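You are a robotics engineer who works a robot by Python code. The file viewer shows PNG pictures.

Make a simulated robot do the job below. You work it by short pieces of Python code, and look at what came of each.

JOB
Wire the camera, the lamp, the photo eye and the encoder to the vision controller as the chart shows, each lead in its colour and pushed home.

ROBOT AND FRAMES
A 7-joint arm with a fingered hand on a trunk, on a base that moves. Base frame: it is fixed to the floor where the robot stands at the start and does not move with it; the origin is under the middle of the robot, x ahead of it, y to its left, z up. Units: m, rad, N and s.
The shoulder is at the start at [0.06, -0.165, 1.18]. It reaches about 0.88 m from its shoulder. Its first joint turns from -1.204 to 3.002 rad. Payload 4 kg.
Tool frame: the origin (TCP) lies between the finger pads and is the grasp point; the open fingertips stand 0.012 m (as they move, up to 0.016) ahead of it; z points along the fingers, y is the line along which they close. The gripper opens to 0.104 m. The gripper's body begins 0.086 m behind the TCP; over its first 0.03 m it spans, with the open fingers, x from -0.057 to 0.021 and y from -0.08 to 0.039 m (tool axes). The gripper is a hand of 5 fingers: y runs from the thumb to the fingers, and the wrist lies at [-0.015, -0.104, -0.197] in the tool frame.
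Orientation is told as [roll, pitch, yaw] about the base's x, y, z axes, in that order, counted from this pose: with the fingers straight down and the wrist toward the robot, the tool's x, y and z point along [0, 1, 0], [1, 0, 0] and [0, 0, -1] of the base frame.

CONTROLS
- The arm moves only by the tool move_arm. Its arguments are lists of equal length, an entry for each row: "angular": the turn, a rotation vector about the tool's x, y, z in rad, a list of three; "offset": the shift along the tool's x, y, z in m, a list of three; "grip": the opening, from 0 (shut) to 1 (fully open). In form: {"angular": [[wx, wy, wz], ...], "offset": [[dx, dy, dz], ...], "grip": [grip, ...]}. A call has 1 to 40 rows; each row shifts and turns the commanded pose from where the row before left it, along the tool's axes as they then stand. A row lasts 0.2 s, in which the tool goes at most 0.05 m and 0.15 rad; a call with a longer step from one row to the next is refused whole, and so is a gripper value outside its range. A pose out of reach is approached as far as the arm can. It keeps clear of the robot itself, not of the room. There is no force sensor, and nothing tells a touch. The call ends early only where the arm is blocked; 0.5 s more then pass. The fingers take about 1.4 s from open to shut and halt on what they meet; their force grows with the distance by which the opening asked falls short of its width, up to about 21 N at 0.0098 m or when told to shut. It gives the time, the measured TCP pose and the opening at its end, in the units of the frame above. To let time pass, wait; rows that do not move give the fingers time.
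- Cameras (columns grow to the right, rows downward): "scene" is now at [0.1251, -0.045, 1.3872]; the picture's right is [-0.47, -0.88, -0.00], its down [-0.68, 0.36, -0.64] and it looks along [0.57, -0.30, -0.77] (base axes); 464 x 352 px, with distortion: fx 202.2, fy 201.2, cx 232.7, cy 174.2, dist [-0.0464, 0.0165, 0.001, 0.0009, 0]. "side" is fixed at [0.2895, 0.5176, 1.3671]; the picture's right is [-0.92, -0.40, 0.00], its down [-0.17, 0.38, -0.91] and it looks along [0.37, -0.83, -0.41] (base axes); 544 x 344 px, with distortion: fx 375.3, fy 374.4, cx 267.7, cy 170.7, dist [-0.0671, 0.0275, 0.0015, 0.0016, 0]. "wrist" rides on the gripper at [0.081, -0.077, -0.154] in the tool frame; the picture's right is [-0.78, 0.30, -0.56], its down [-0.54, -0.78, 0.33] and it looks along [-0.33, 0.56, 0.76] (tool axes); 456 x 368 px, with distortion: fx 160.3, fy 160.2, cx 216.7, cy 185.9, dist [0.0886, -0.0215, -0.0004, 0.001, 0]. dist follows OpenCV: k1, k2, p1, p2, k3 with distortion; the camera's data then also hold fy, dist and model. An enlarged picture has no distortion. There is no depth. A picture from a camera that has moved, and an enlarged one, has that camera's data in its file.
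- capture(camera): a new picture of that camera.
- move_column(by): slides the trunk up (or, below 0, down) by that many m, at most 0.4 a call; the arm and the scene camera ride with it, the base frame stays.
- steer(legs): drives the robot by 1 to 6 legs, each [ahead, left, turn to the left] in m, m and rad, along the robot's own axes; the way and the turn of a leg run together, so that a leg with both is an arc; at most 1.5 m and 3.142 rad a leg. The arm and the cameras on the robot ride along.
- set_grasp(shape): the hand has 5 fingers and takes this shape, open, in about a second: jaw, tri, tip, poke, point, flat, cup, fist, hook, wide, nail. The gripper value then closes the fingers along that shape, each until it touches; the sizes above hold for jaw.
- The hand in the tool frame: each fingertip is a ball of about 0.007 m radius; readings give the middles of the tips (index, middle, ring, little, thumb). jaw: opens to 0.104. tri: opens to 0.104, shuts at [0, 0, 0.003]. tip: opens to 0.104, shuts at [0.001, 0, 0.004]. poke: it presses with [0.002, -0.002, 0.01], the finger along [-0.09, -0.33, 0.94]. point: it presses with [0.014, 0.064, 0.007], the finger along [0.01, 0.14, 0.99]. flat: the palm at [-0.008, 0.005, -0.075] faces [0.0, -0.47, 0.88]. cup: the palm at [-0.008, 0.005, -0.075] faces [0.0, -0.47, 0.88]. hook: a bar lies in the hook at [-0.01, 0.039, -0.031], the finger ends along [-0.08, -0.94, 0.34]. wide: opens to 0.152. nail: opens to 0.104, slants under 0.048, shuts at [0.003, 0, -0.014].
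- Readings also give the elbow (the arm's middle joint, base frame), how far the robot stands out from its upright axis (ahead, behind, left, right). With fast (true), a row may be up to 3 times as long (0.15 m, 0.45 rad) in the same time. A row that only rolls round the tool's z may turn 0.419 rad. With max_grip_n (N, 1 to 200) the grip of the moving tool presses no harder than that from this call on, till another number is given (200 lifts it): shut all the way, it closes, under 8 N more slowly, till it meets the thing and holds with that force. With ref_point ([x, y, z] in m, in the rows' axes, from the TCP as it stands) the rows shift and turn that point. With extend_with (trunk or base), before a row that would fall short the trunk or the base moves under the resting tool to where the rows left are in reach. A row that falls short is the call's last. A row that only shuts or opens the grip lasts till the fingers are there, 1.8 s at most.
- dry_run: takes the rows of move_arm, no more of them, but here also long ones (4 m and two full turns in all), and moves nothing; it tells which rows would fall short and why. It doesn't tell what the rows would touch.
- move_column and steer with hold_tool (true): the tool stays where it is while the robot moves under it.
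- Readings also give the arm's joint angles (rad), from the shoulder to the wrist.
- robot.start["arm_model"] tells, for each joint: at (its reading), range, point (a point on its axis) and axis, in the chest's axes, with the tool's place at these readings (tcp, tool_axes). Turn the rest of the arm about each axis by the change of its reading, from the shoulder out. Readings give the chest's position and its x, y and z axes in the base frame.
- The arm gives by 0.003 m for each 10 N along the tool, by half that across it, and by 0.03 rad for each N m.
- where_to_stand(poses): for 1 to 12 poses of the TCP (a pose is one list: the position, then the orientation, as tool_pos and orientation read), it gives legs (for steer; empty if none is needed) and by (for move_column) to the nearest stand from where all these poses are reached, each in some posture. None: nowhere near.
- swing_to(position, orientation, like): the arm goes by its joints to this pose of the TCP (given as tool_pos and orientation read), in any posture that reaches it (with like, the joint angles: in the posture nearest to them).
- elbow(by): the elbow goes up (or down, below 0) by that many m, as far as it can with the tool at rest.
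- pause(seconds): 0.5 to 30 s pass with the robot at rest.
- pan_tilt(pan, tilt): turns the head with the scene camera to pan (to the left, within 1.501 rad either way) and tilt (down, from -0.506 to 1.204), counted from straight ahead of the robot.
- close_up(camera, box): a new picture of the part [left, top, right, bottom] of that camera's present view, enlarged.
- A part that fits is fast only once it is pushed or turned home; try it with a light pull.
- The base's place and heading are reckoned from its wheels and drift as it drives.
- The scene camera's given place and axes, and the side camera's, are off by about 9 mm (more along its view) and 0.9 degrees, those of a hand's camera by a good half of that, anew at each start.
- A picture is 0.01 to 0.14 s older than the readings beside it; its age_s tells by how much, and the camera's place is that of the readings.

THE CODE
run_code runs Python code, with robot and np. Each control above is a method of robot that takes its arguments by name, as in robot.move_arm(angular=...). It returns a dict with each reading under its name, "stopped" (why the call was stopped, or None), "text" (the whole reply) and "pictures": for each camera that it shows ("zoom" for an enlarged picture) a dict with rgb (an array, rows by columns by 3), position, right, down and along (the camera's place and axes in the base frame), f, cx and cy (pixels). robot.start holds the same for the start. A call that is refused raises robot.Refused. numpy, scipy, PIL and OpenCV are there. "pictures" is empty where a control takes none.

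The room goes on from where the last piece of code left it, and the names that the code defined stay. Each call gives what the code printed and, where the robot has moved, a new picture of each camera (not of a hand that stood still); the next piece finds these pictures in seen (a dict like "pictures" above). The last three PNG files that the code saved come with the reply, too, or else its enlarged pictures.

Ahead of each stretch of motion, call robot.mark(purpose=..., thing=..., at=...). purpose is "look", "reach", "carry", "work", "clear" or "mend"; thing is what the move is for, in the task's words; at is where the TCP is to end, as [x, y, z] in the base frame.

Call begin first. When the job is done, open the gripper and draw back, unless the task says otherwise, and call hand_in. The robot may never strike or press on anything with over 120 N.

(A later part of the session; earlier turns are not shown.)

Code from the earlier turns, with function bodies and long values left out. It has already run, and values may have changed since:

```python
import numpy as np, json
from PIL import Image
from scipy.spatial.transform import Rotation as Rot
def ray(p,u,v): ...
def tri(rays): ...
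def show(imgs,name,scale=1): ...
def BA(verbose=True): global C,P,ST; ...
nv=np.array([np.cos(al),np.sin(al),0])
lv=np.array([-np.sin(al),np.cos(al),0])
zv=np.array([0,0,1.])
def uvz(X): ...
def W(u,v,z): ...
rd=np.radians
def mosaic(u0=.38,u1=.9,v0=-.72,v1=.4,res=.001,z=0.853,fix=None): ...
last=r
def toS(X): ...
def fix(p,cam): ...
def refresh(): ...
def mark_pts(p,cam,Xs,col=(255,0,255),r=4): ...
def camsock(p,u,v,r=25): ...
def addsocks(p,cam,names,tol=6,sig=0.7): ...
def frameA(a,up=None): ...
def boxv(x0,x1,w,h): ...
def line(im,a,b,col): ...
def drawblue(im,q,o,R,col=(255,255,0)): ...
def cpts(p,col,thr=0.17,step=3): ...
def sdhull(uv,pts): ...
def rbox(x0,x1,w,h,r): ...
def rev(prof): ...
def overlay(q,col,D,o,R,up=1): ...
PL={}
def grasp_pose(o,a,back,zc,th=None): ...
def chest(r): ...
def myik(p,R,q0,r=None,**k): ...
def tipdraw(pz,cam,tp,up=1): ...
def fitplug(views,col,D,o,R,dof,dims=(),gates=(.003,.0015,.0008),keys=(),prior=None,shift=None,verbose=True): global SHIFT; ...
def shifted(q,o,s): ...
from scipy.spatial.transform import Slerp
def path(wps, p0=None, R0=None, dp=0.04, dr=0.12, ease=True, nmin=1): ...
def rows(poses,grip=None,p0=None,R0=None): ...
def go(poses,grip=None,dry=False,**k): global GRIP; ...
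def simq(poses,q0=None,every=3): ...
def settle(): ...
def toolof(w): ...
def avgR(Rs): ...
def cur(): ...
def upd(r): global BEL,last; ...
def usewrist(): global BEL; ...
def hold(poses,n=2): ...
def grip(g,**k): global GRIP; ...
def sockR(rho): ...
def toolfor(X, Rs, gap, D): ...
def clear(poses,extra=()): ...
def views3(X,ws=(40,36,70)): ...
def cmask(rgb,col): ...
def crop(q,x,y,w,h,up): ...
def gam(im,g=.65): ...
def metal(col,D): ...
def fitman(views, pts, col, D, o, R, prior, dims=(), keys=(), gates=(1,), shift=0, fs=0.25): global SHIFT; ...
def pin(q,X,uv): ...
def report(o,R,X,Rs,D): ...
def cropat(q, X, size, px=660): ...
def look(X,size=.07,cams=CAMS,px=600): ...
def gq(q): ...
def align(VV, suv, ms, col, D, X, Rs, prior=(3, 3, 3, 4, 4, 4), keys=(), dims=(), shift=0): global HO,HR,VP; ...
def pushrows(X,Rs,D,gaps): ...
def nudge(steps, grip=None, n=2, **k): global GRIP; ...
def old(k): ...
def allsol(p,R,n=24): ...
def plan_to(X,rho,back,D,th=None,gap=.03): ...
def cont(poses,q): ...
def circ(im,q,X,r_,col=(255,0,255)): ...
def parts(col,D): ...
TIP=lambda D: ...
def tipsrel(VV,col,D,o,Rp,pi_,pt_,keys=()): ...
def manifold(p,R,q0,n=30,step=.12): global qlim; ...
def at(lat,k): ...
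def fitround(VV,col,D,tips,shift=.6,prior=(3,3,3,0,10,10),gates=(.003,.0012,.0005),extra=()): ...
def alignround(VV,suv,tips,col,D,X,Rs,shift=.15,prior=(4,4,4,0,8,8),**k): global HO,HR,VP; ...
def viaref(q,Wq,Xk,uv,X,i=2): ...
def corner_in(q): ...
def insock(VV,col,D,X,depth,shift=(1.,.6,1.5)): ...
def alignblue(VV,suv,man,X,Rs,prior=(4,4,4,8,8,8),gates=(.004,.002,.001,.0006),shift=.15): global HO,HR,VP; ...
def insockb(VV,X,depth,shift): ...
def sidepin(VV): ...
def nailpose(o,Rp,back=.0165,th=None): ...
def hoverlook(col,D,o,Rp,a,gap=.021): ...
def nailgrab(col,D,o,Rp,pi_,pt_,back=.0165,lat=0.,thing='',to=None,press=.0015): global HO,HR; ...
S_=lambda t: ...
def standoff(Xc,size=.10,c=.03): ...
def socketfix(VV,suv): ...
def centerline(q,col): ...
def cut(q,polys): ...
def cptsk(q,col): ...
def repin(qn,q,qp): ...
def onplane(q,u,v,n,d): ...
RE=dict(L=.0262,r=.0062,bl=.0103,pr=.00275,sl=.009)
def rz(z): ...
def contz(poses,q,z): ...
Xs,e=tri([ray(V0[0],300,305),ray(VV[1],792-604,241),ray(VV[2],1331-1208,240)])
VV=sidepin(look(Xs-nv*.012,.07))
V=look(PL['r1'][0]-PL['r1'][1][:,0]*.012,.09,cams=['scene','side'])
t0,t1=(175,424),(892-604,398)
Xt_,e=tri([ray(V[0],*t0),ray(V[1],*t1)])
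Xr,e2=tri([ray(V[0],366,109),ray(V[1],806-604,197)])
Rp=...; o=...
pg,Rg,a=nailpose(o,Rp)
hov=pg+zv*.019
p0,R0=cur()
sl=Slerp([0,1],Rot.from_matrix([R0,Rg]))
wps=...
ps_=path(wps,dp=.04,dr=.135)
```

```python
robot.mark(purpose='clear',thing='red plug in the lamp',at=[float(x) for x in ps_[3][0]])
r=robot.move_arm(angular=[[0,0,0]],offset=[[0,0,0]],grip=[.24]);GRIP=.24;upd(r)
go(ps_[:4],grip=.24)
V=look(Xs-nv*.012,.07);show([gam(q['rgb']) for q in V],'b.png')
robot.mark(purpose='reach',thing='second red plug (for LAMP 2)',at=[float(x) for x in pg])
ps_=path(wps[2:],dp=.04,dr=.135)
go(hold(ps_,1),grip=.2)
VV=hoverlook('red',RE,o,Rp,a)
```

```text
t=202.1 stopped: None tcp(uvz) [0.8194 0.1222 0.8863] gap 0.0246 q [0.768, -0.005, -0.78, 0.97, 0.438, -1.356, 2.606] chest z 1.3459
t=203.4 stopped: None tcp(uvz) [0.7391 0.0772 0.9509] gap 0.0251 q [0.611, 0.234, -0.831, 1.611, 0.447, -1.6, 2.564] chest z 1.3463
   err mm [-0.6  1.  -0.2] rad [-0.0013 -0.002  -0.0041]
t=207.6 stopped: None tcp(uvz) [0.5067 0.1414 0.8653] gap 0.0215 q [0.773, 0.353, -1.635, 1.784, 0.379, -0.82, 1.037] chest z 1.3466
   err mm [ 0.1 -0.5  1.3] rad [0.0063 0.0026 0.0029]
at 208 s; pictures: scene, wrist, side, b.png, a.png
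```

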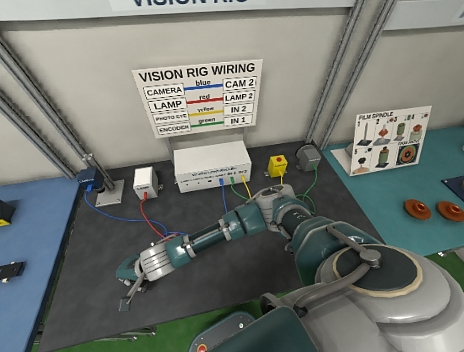

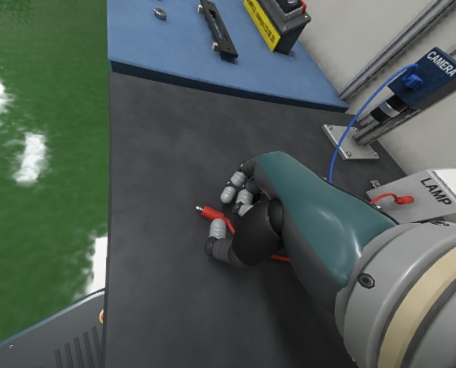

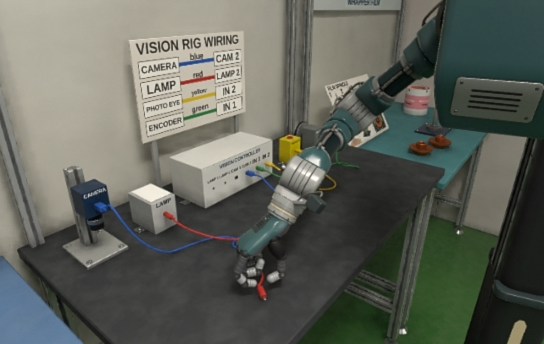

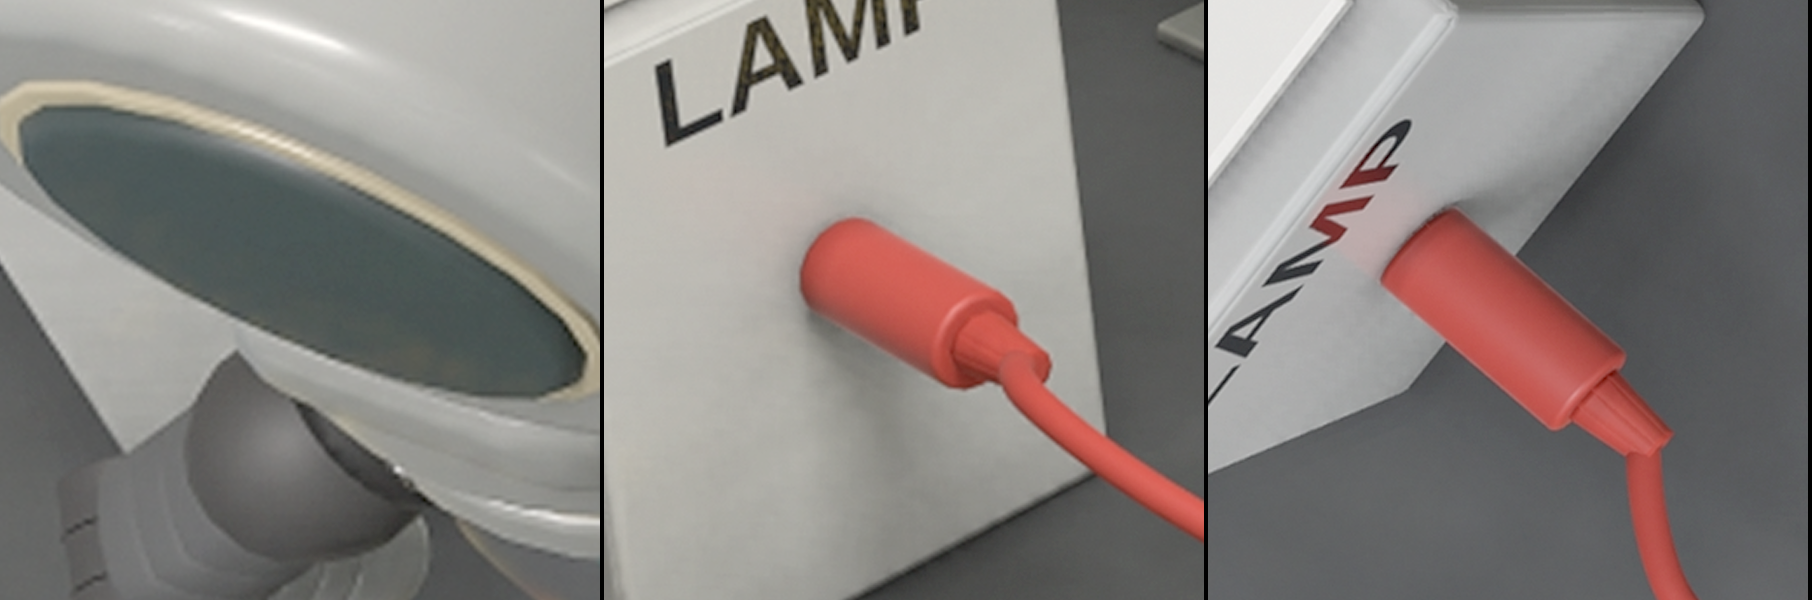

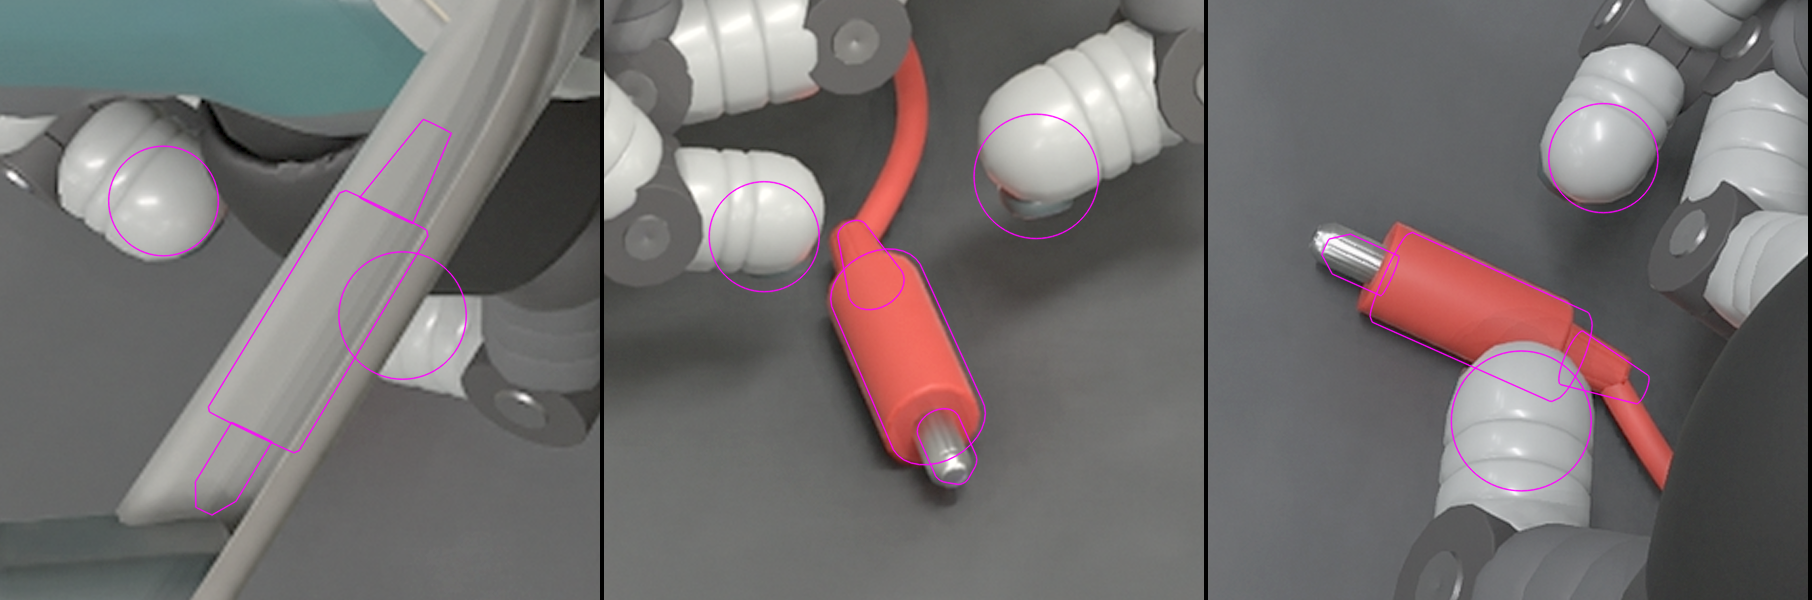

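```python
pi_=[None,(766,216),(1599,146)];pt_=[None,(1043,137),(1520,415)]
o2,R2,(Xi,Xt)=tipsrel(VV,'red',RE,o,Rp,pi_,pt_,keys=[(1,TIP,953-604,476,.3),(2,TIP,1312-1208,239,.3)])
ims=[]
for q,s in zip(VV,SHIFT):
    q=shifted(q,o2,s);im=overlay(gq(q),'red',RE,o2,R2);circ(im,q,Xi,.007);circ(im,q,Xt,.0078);ims.append(im)
show(ims,'a.png');print(last['fingertips'],uvz(o2),uvz(o),np.degrees(np.arcsin(R2[2,0])))
```

```text
fit [(0, 0), (270, 0.2), (227, 0.2)] sd [0.43 0.37 0.59 0.44 0.27] shift [[0.0, 0.0], [-0.6, -0.2], [-0.6, 0.4]]
tip in plug frame mm [-17.3 -16.1  23.1] [0. 0.]
tip in plug frame mm [-17.4  20.1  25.5] [0.2 0.2]
[[0.0024, 0.0178, -0.0139], [-0.0093, -0.004, -0.0471], [-0.0251, -0.0066, -0.0549], [-0.0358, -0.008, -0.0618], [0.0019, -0.0182, -0.0156]] [0.4927 0.1514 0.8607] [0.4938 0.1501 0.8596] -0.43154029707361896
at 208 s; pictures: a.png
```

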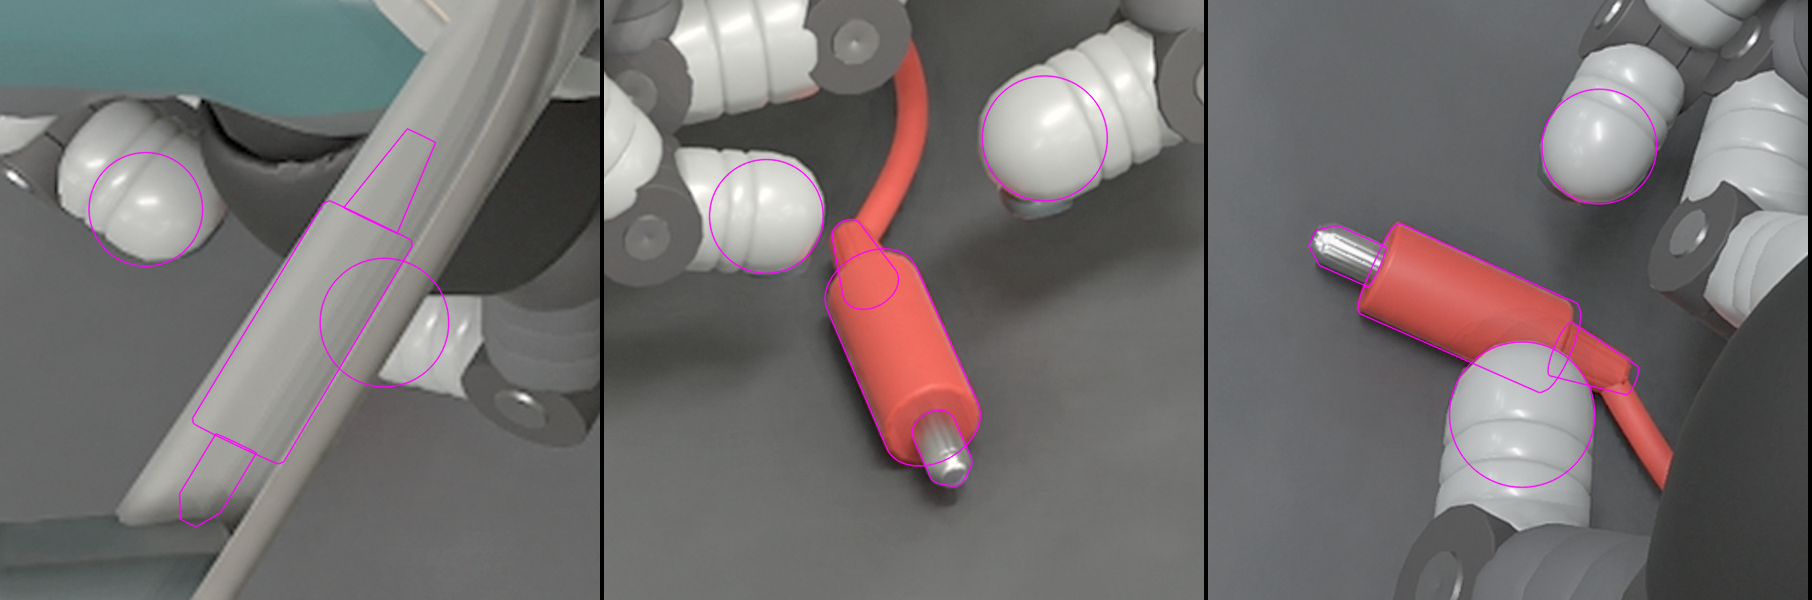

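```python
Xc=toS(P['L2'])
VV=nailgrab('red',RE,o2,R2,pi_,pt_,back=.0172,lat=-.001,thing='second red plug to LAMP 2',to=Xc-nv*.045,press=.001)
```

```text
fit [(0, 0), (267, 0.2), (227, 0.19)] sd [0.48 0.37 0.64 0.51 0.3 ] shift [[-0.0, 0.0], [-0.6, -0.2], [-0.5, 0.5]]
tip in plug frame mm [-17.5 -16.1  23.1] [0. 0.]
tip in plug frame mm [-17.7  20.1  25.5] [0.2 0.2]
move [  0.5093   0.8893 -23.0535]
t=208.7 stopped: None tcp(uvz) [0.5068 0.1425 0.8434] gap 0.0217 q [0.74, 0.339, -1.639, 1.716, 0.358, -0.766, 1.025] chest z 1.347
t=209.4 stopped: None tcp(uvz) [0.5069 0.1427 0.8438] gap 0.012 q [0.74, 0.339, -1.639, 1.717, 0.356, -0.768, 1.026] chest z 1.347
   tips [0.0046, 0.0118, -0.0125] [0.0028, -0.014, -0.0149]
t=210.7 stopped: None tcp(uvz) [0.5076 0.1411 0.8638] gap 0.0081 q [0.763, 0.353, -1.625, 1.777, 0.38, -0.817, 1.025] chest z 1.347
[0.0027, 0.0104, -0.0135] [0.0029, -0.0137, -0.0147]
at 211 s; pictures: scene, wrist, side, a.png
```

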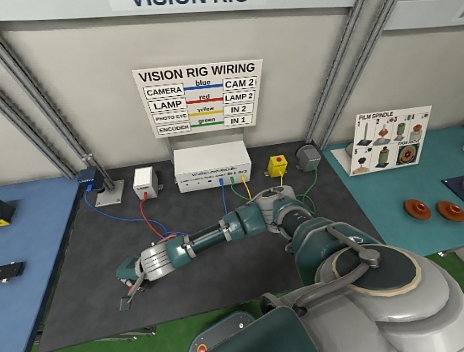

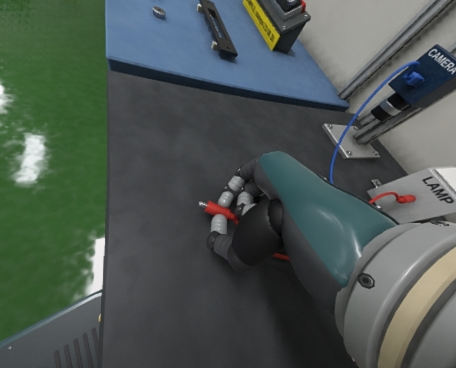

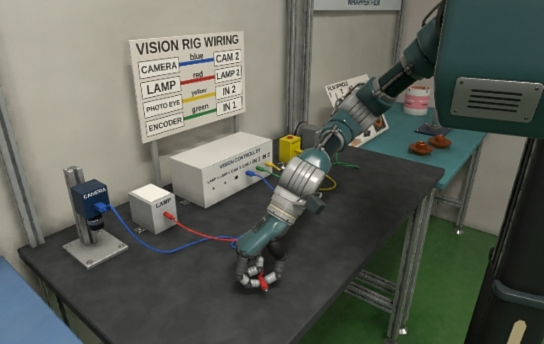

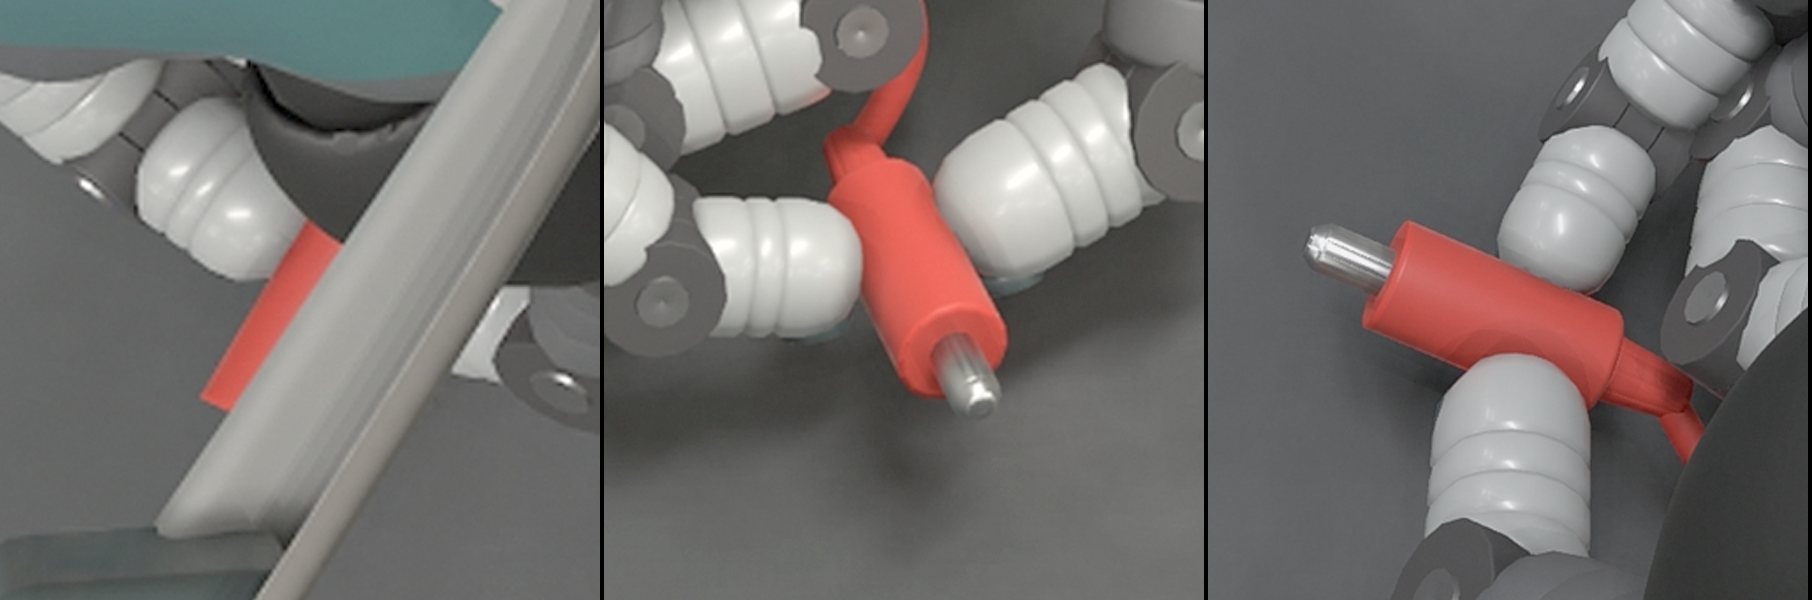

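```python
o,Rp,HO,HR=fitround(VV,'red',RE,[None,(983,406),(1304,245)],gates=(.004,.002,.001,.0005))
RS=sockR(rd(38))
pt,Rt=toolfor(Xc,RS,.03,RE)
p0,R0=cur()
sl=Slerp([0,1],Rot.from_matrix([R0,Rt]))
wps=[(p0+zv*.045+nv*.006-lv*.015,sl(.06).as_matrix()),(W(.59,-.02,.96),sl(.55).as_matrix()),(pt-nv*.05+zv*.035+lv*.002,sl(.97).as_matrix()),(pt+zv*.002,Rt)]
ps_=path(wps,dp=.035,dr=.125);print(len(ps_),uvz(pt))
clear(ps_,extra=['lamp','C2']);clear([toolfor(Xc,RS,-.0095,RE)],extra=['lamp','C2']);simq(ps_)
go(ps_+[toolfor(Xc,RS,0,RE),toolfor(Xc,RS,-.02,RE)],dry=True);
V0=look(Xc,.2,cams=['scene','side']);ims=[]
for q in V0:
    im=gam(q['rgb']).copy();circ(im,q,Xc,.006);ims.append(im)
show(ims,'b.png')
V0=look(Xc,.08,cams=['scene','side']);show([gam(q['rgb']) for q in V0],'c.png')
```

```text
fit [(107, 0.13), (240, 0.2), (270, 0.2)] sd [0.36 0.38 0.58 0.4  0.24] shift [[0.8, -0.7], [-1.1, -0.5], [-1.8, -0.1]]
in hand [ 0.0202 -0.0031 -0.011 ] axis [ 0.9662 -0.0402  0.2546] theta 14.8 yaw -2.3
24 [ 0.7832 -0.0897  0.8863]
{'table': (0.021, 23, 7), 'plug C2': (0.027, 23, 3)}
{'table': (0.019, 0, 7), 'ctl': (0.008, 0, 10), 'plug C2': (0.02, 0, 3)}
0 0.000 m0.66 [ 0.74  0.39 -1.56  1.86  0.38 -0.89  1.05] el [ 0.55 -0.31  1.11] wr [0.51 0.01 1.07]
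3 0.000 m0.46 [ 0.6   0.49 -1.36  2.05  0.31 -1.1   1.28] el [ 0.52 -0.35  1.09] wr [ 0.5  -0.03  1.11]
6 0.000 m0.34 [ 0.46  0.58 -1.19  2.17  0.26 -1.25  1.51] el [ 0.49 -0.38  1.09] wr [ 0.5  -0.06  1.13]
9 0.000 m0.27 [ 0.34  0.63 -1.02  2.25  0.25 -1.37  1.74] el [ 0.46 -0.41  1.08] wr [ 0.51 -0.09  1.14]
12 0.000 m0.25 [ 0.23  0.62 -0.84  2.26  0.26 -1.5   1.94] el [ 0.43 -0.41  1.07] wr [ 0.52 -0.11  1.15]
15 0.000 m0.32 [ 0.17  0.54 -0.65  2.19  0.28 -1.62  2.1 ] el [ 0.41 -0.39  1.06] wr [ 0.55 -0.12  1.15]
18 0.000 m0.27 [ 0.17  0.4  -0.47  2.04  0.26 -1.73  2.21] el [ 0.41 -0.35  1.04] wr [ 0.61 -0.12  1.15]
21 0.000 m0.22 [ 0.25  0.22 -0.3   1.78  0.19 -1.78  2.29] el [ 0.43 -0.29  1.03] wr [ 0.68 -0.12  1.13]
23 0.000 m0.32 [ 0.33  0.15 -0.24  1.56  0.14 -1.69  2.24] el [ 0.45 -0.27  1.03] wr [ 0.72 -0.12  1.1 ]
every row is in reach
fingertips at the last pose, as now bent (base frame): [[0.779, -0.314, 0.893], [0.756, -0.318, 0.931], [0.739, -0.314, 0.934], [0.727, -0.311, 0.938], [0.784, -0.297, 0.908]]
at 211 s; pictures: scene, wrist, side, fit.png, b.png, c.png
```

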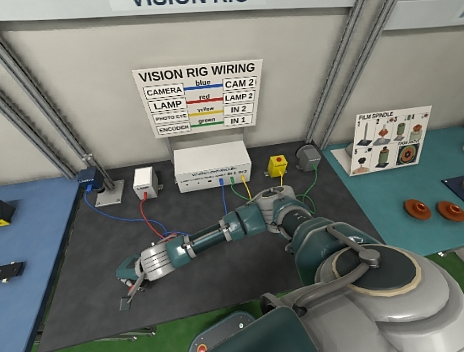

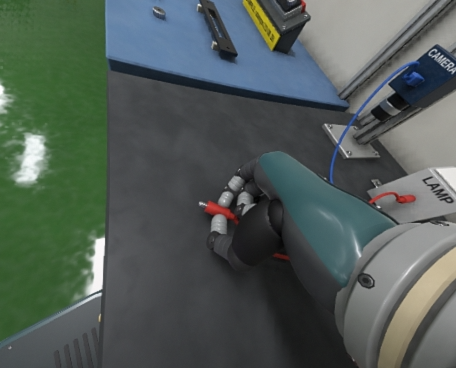

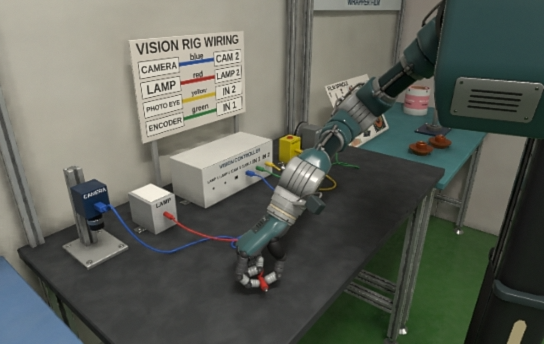

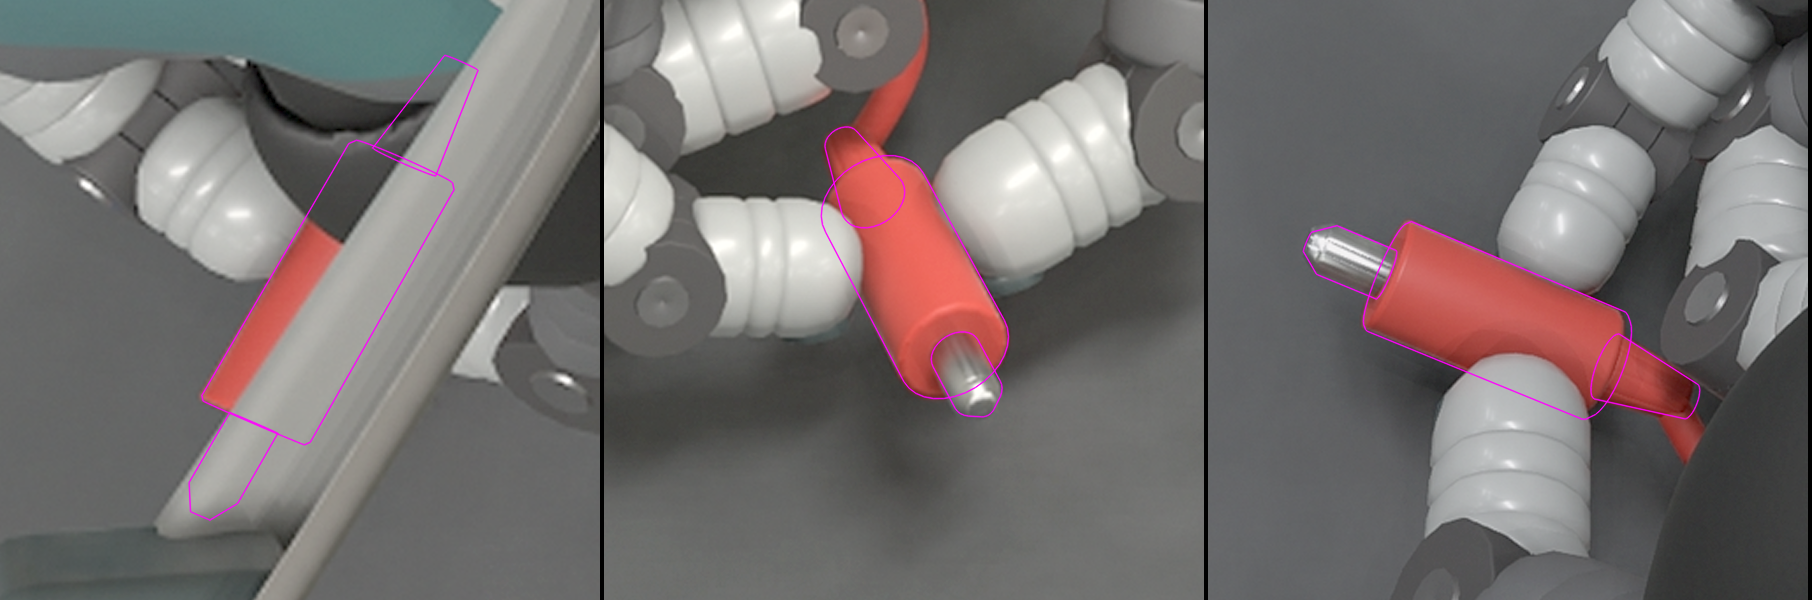

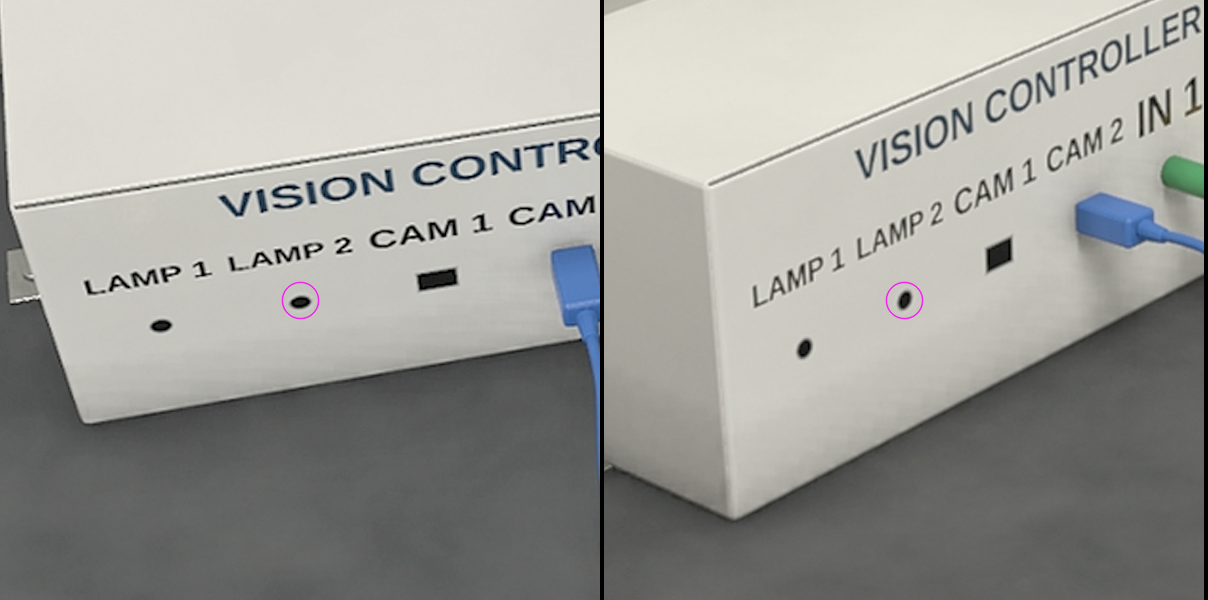

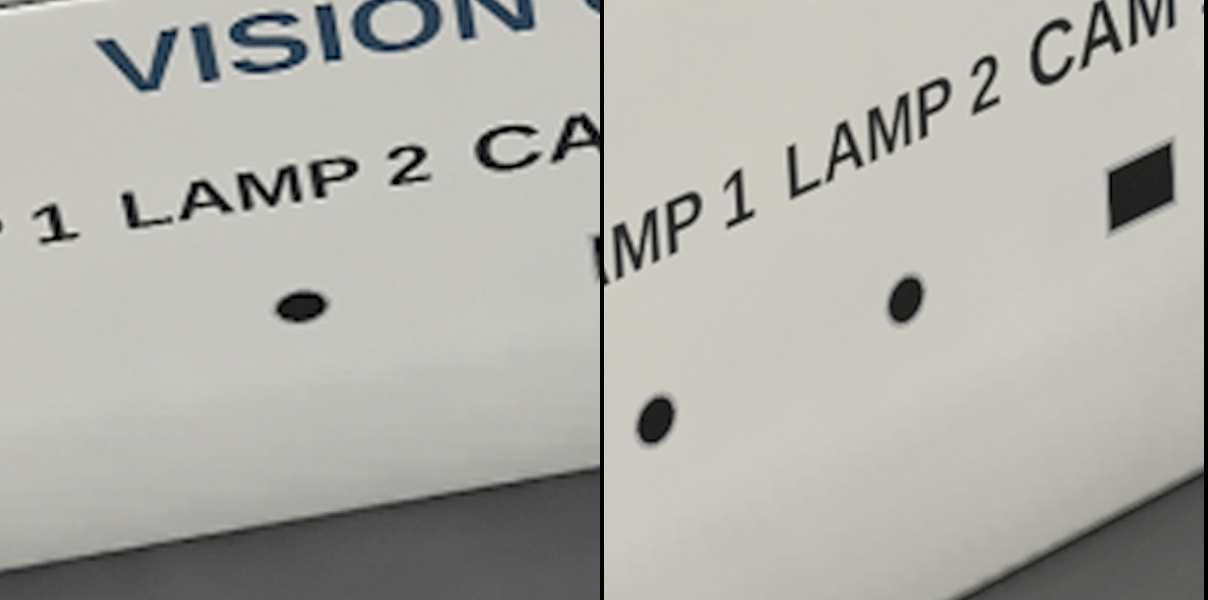

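```python
go(hold(ps_,1),max_grip_n=200)
VV=standoff(Xc)
V=look(Xc+zv*.03-lv*.02,.18,cams=['wrist'],px=900);show([gam(V[0]['rgb'])],'b.png')
```

```text
t=216.1 stopped: None tcp(uvz) [ 0.7842 -0.0898  0.8908] gap 0.0051 q [0.515, 0.483, -0.712, 1.569, 0.536, -1.566, 2.62] chest z 1.3459
   err mm [ 1.  -0.3  2.5] rad [-0.0022 -0.002   0.0071]
socket predicted [array([280.4, 158.3]), array([775.3, 250.1]), array([1338.2,  227.8])]
at 216 s; pictures: scene, wrist, side, a.png, b.png
```

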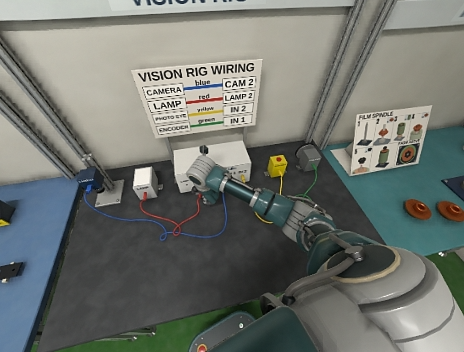

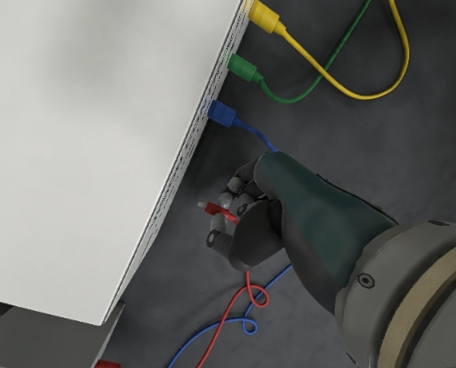

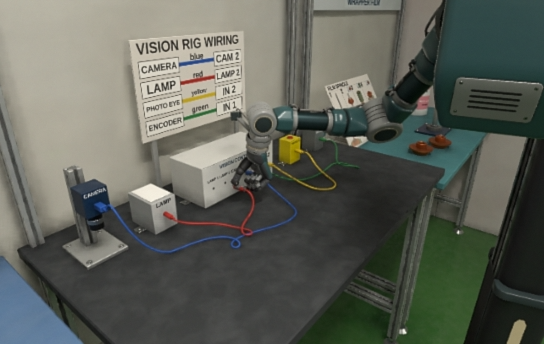

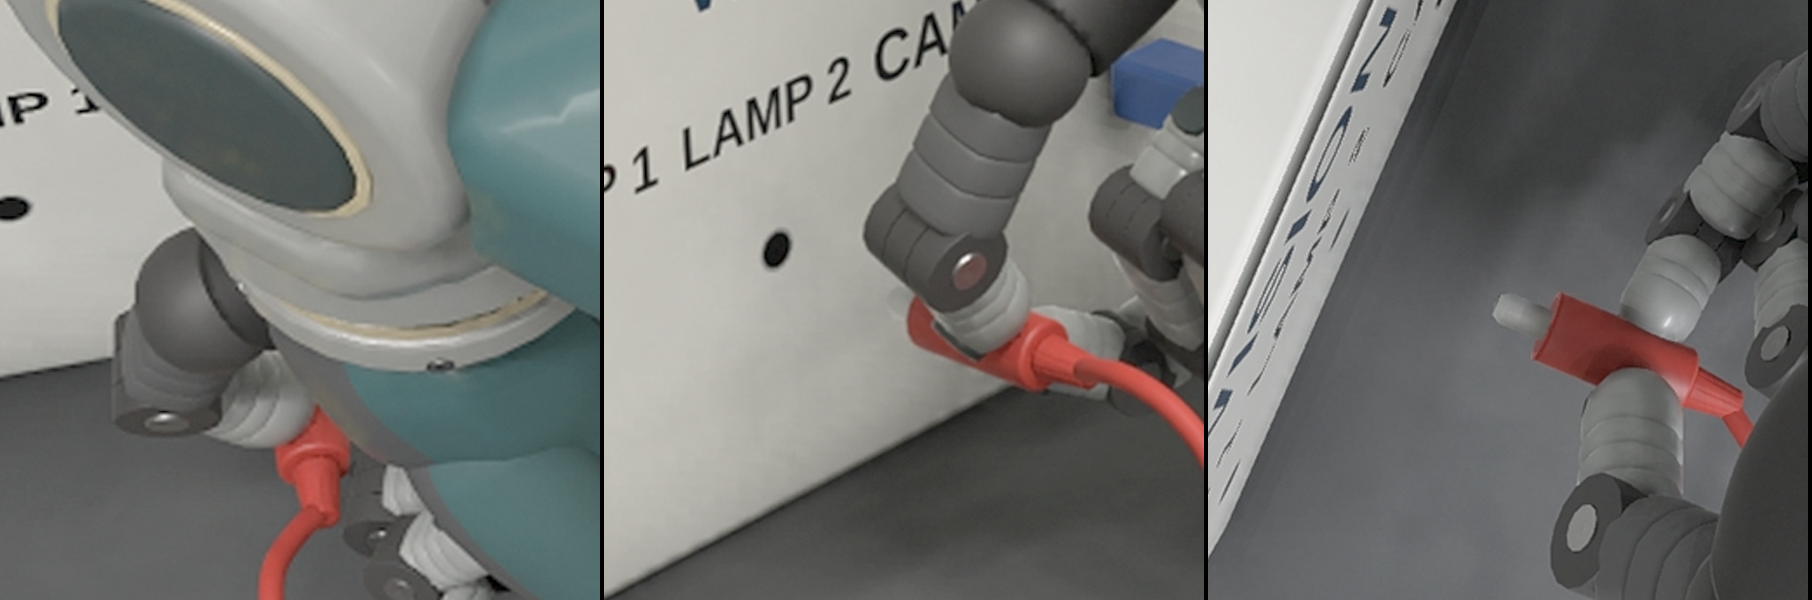

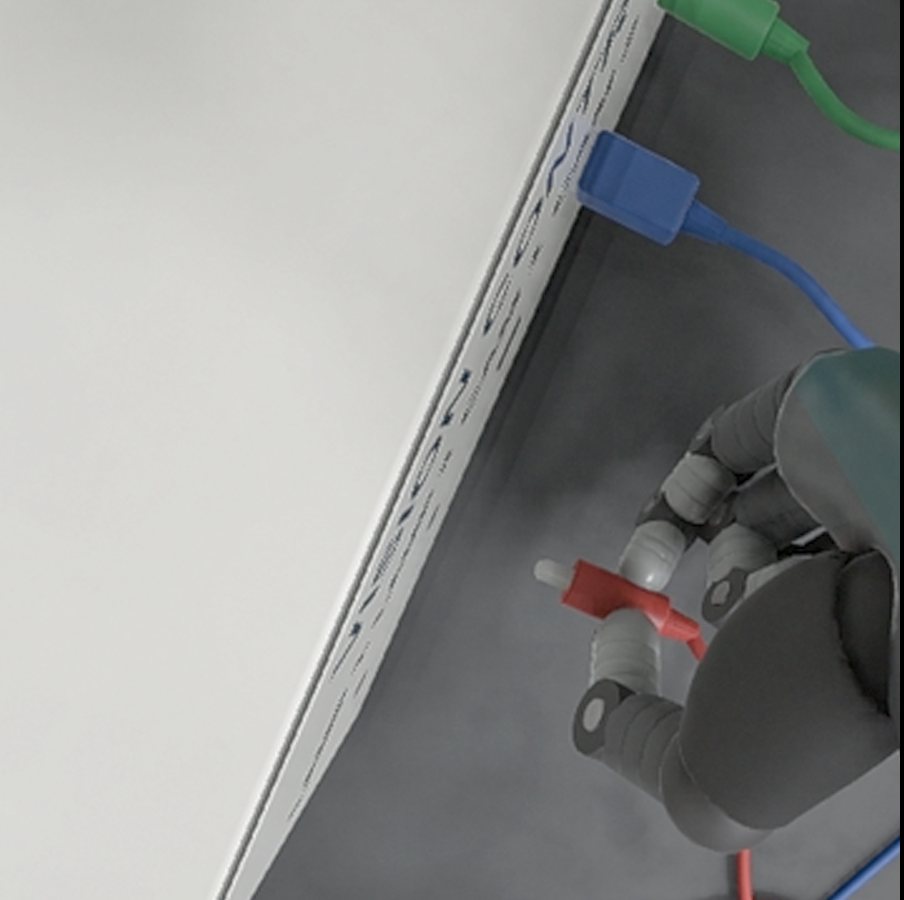

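```python
Xs,e=tri([ray(V0[0],301.5,306),ray(VV[1],777-604,249.5),ray(VV[2],1341-1208,225)]);print(uvz(Xs),e)
qs=pin(V0[1],Xs,(906-604,299.5));XL1=onplane(qs,656-604,420,nv,Xs@nv)
suv=[tuple(viaref(VV[0],VV[0],XL1,(11,208),Xs,0)),(777,249.5),(1341,225)];print(suv)
o,Rp=alignround(VV,suv,[None,(888,297),(1494,306)],'red',RE,Xs,RS,gates=(.005,.002,.001,.0005))
Xk0=toS(P['C2'])-nv*.026+zv*.007;Xk20=toS(P['ctlTL']);print(uvz(Xk20))
V=[look(Xk0,.05,cams=['wrist'])[0],look(Xk20,.04,cams=['wrist'])[0]];show([gam(q['rgb']) for q in V],'b.png')
```

```text
[ 0.8387 -0.0978  0.9001] [0.00046975376964906995, 0.0003503929980062456, 0.00027340424175434716]
[(np.float64(281.62793145879226), np.float64(162.8420661775935)), (777, 249.5), (1341, 225)]
fit [(67, 0.27), (132, 0.24), (145, 0.29)] sd [0.14 0.17 0.16 0.29 0.31] shift [[0.1, -0.1], [0.0, 0.1], [0.0, 0.1]]
in hand [ 0.0197 -0.002  -0.0073] axis [ 0.9675 -0.0479  0.2484] theta 14.4 yaw -2.7
tip rel. socket (along,left,up) mm [-28.25   1.93   1.33] axis yaw/pitch deg [0.5 0.7] rot err [-0.1 -0.7  0.5]
[ 0.84   -0.0183  0.9687]
at 216 s; pictures: fit.png, b.png
```

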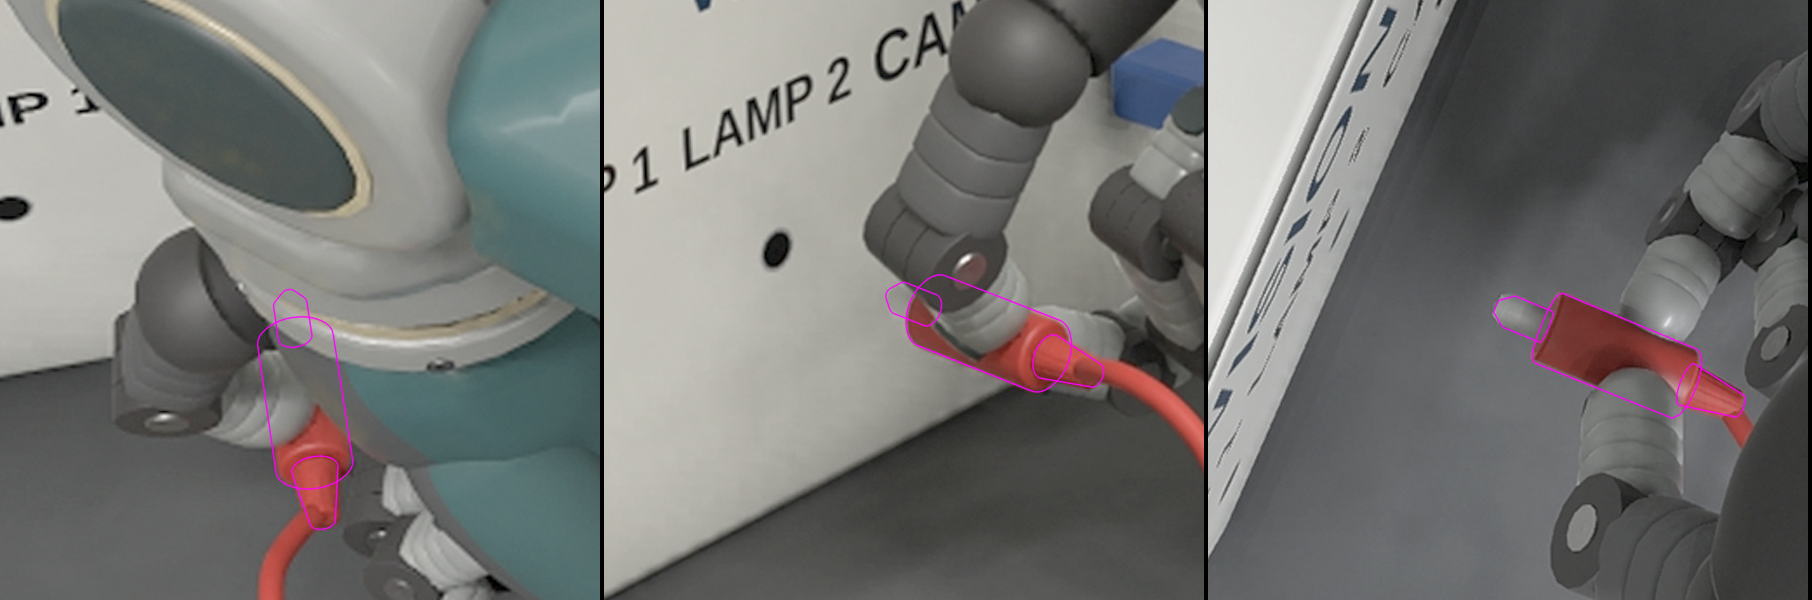

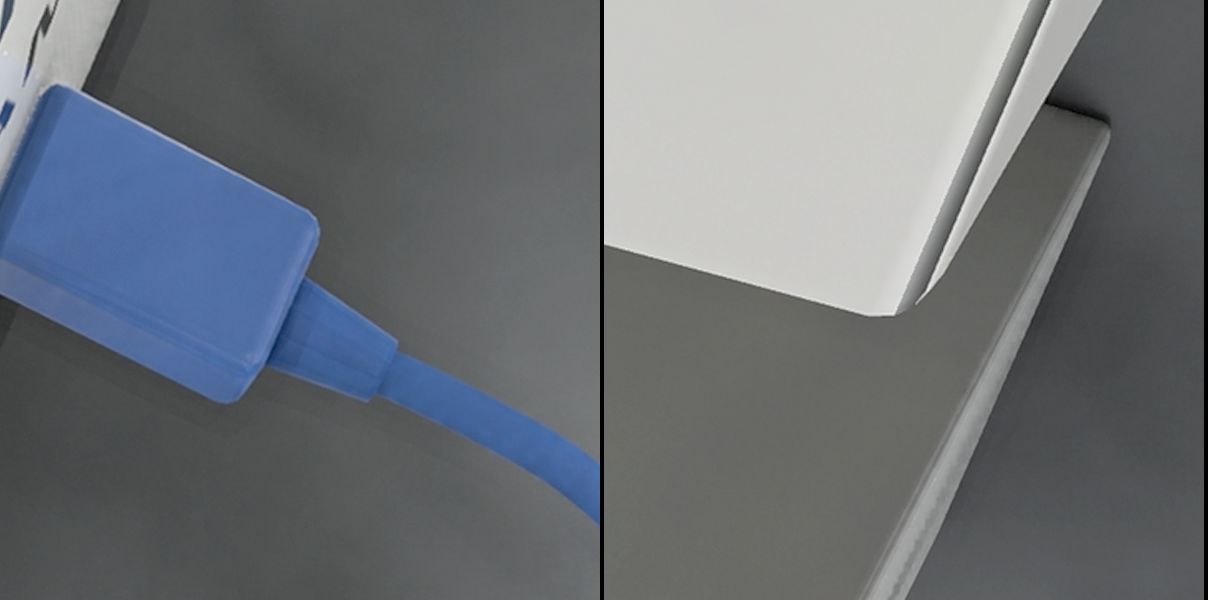

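```python
o_,d_=ray(VV[2],1341-1208,225);dl=(Xs-o_)-d_*((Xs-o_)@d_);print(dl*1e3)
mv=lambda q,d:dict(q,position=np.array(q['position'])+d)
Xk=onplane(mv(V[0],dl),369,401,zv,Xs[2]);Xk2=onplane(mv(V[1],dl),291,315,zv,.9685);print(uvz(Xk),uvz(Xk2))
robot.mark(purpose='work',thing='second red plug into LAMP 2',at=[float(x) for x in toolfor(Xs,RS,-RE['sl'],RE)[0]])
ps_=path([toolfor(Xs,RS,.0038,RE)],dp=.01,nmin=3);clear(ps_,extra=['C2'])
go(hold(ps_,2),max_grip_n=200)
VV=standoff(Xs,.08,.016)
V=[look(Xk,.05,cams=['wrist'])[0],look(Xk2,.04,cams=['wrist'])[0],look(XL1,.05,cams=['scene'])[0]];show([gam(q['rgb']) for q in V],'b.png')
```

```text
[-0.062   0.2631  0.0409]
[ 0.8033 -0.1867  0.9001] [ 0.8401 -0.0166  0.9685]
{'table': (0.023, 3, 7), 'ctl': (0.022, 3, 10), 'plug C2': (0.021, 2, 8)}
t=217.4 stopped: None tcp(uvz) [ 0.809  -0.0896  0.889 ] gap 0.005 q [0.565, 0.454, -0.7, 1.464, 0.55, -1.545, 2.573] chest z 1.3459
   err mm [ 0.8  1.6 -0.8] rad [ 0.001  -0.0005  0.0001]
socket predicted [array([286.9, 205.5]), array([818.1, 266.7]), array([1396.7,  254.3])]
at 217 s; pictures: scene, wrist, side, a.png, b.png
```

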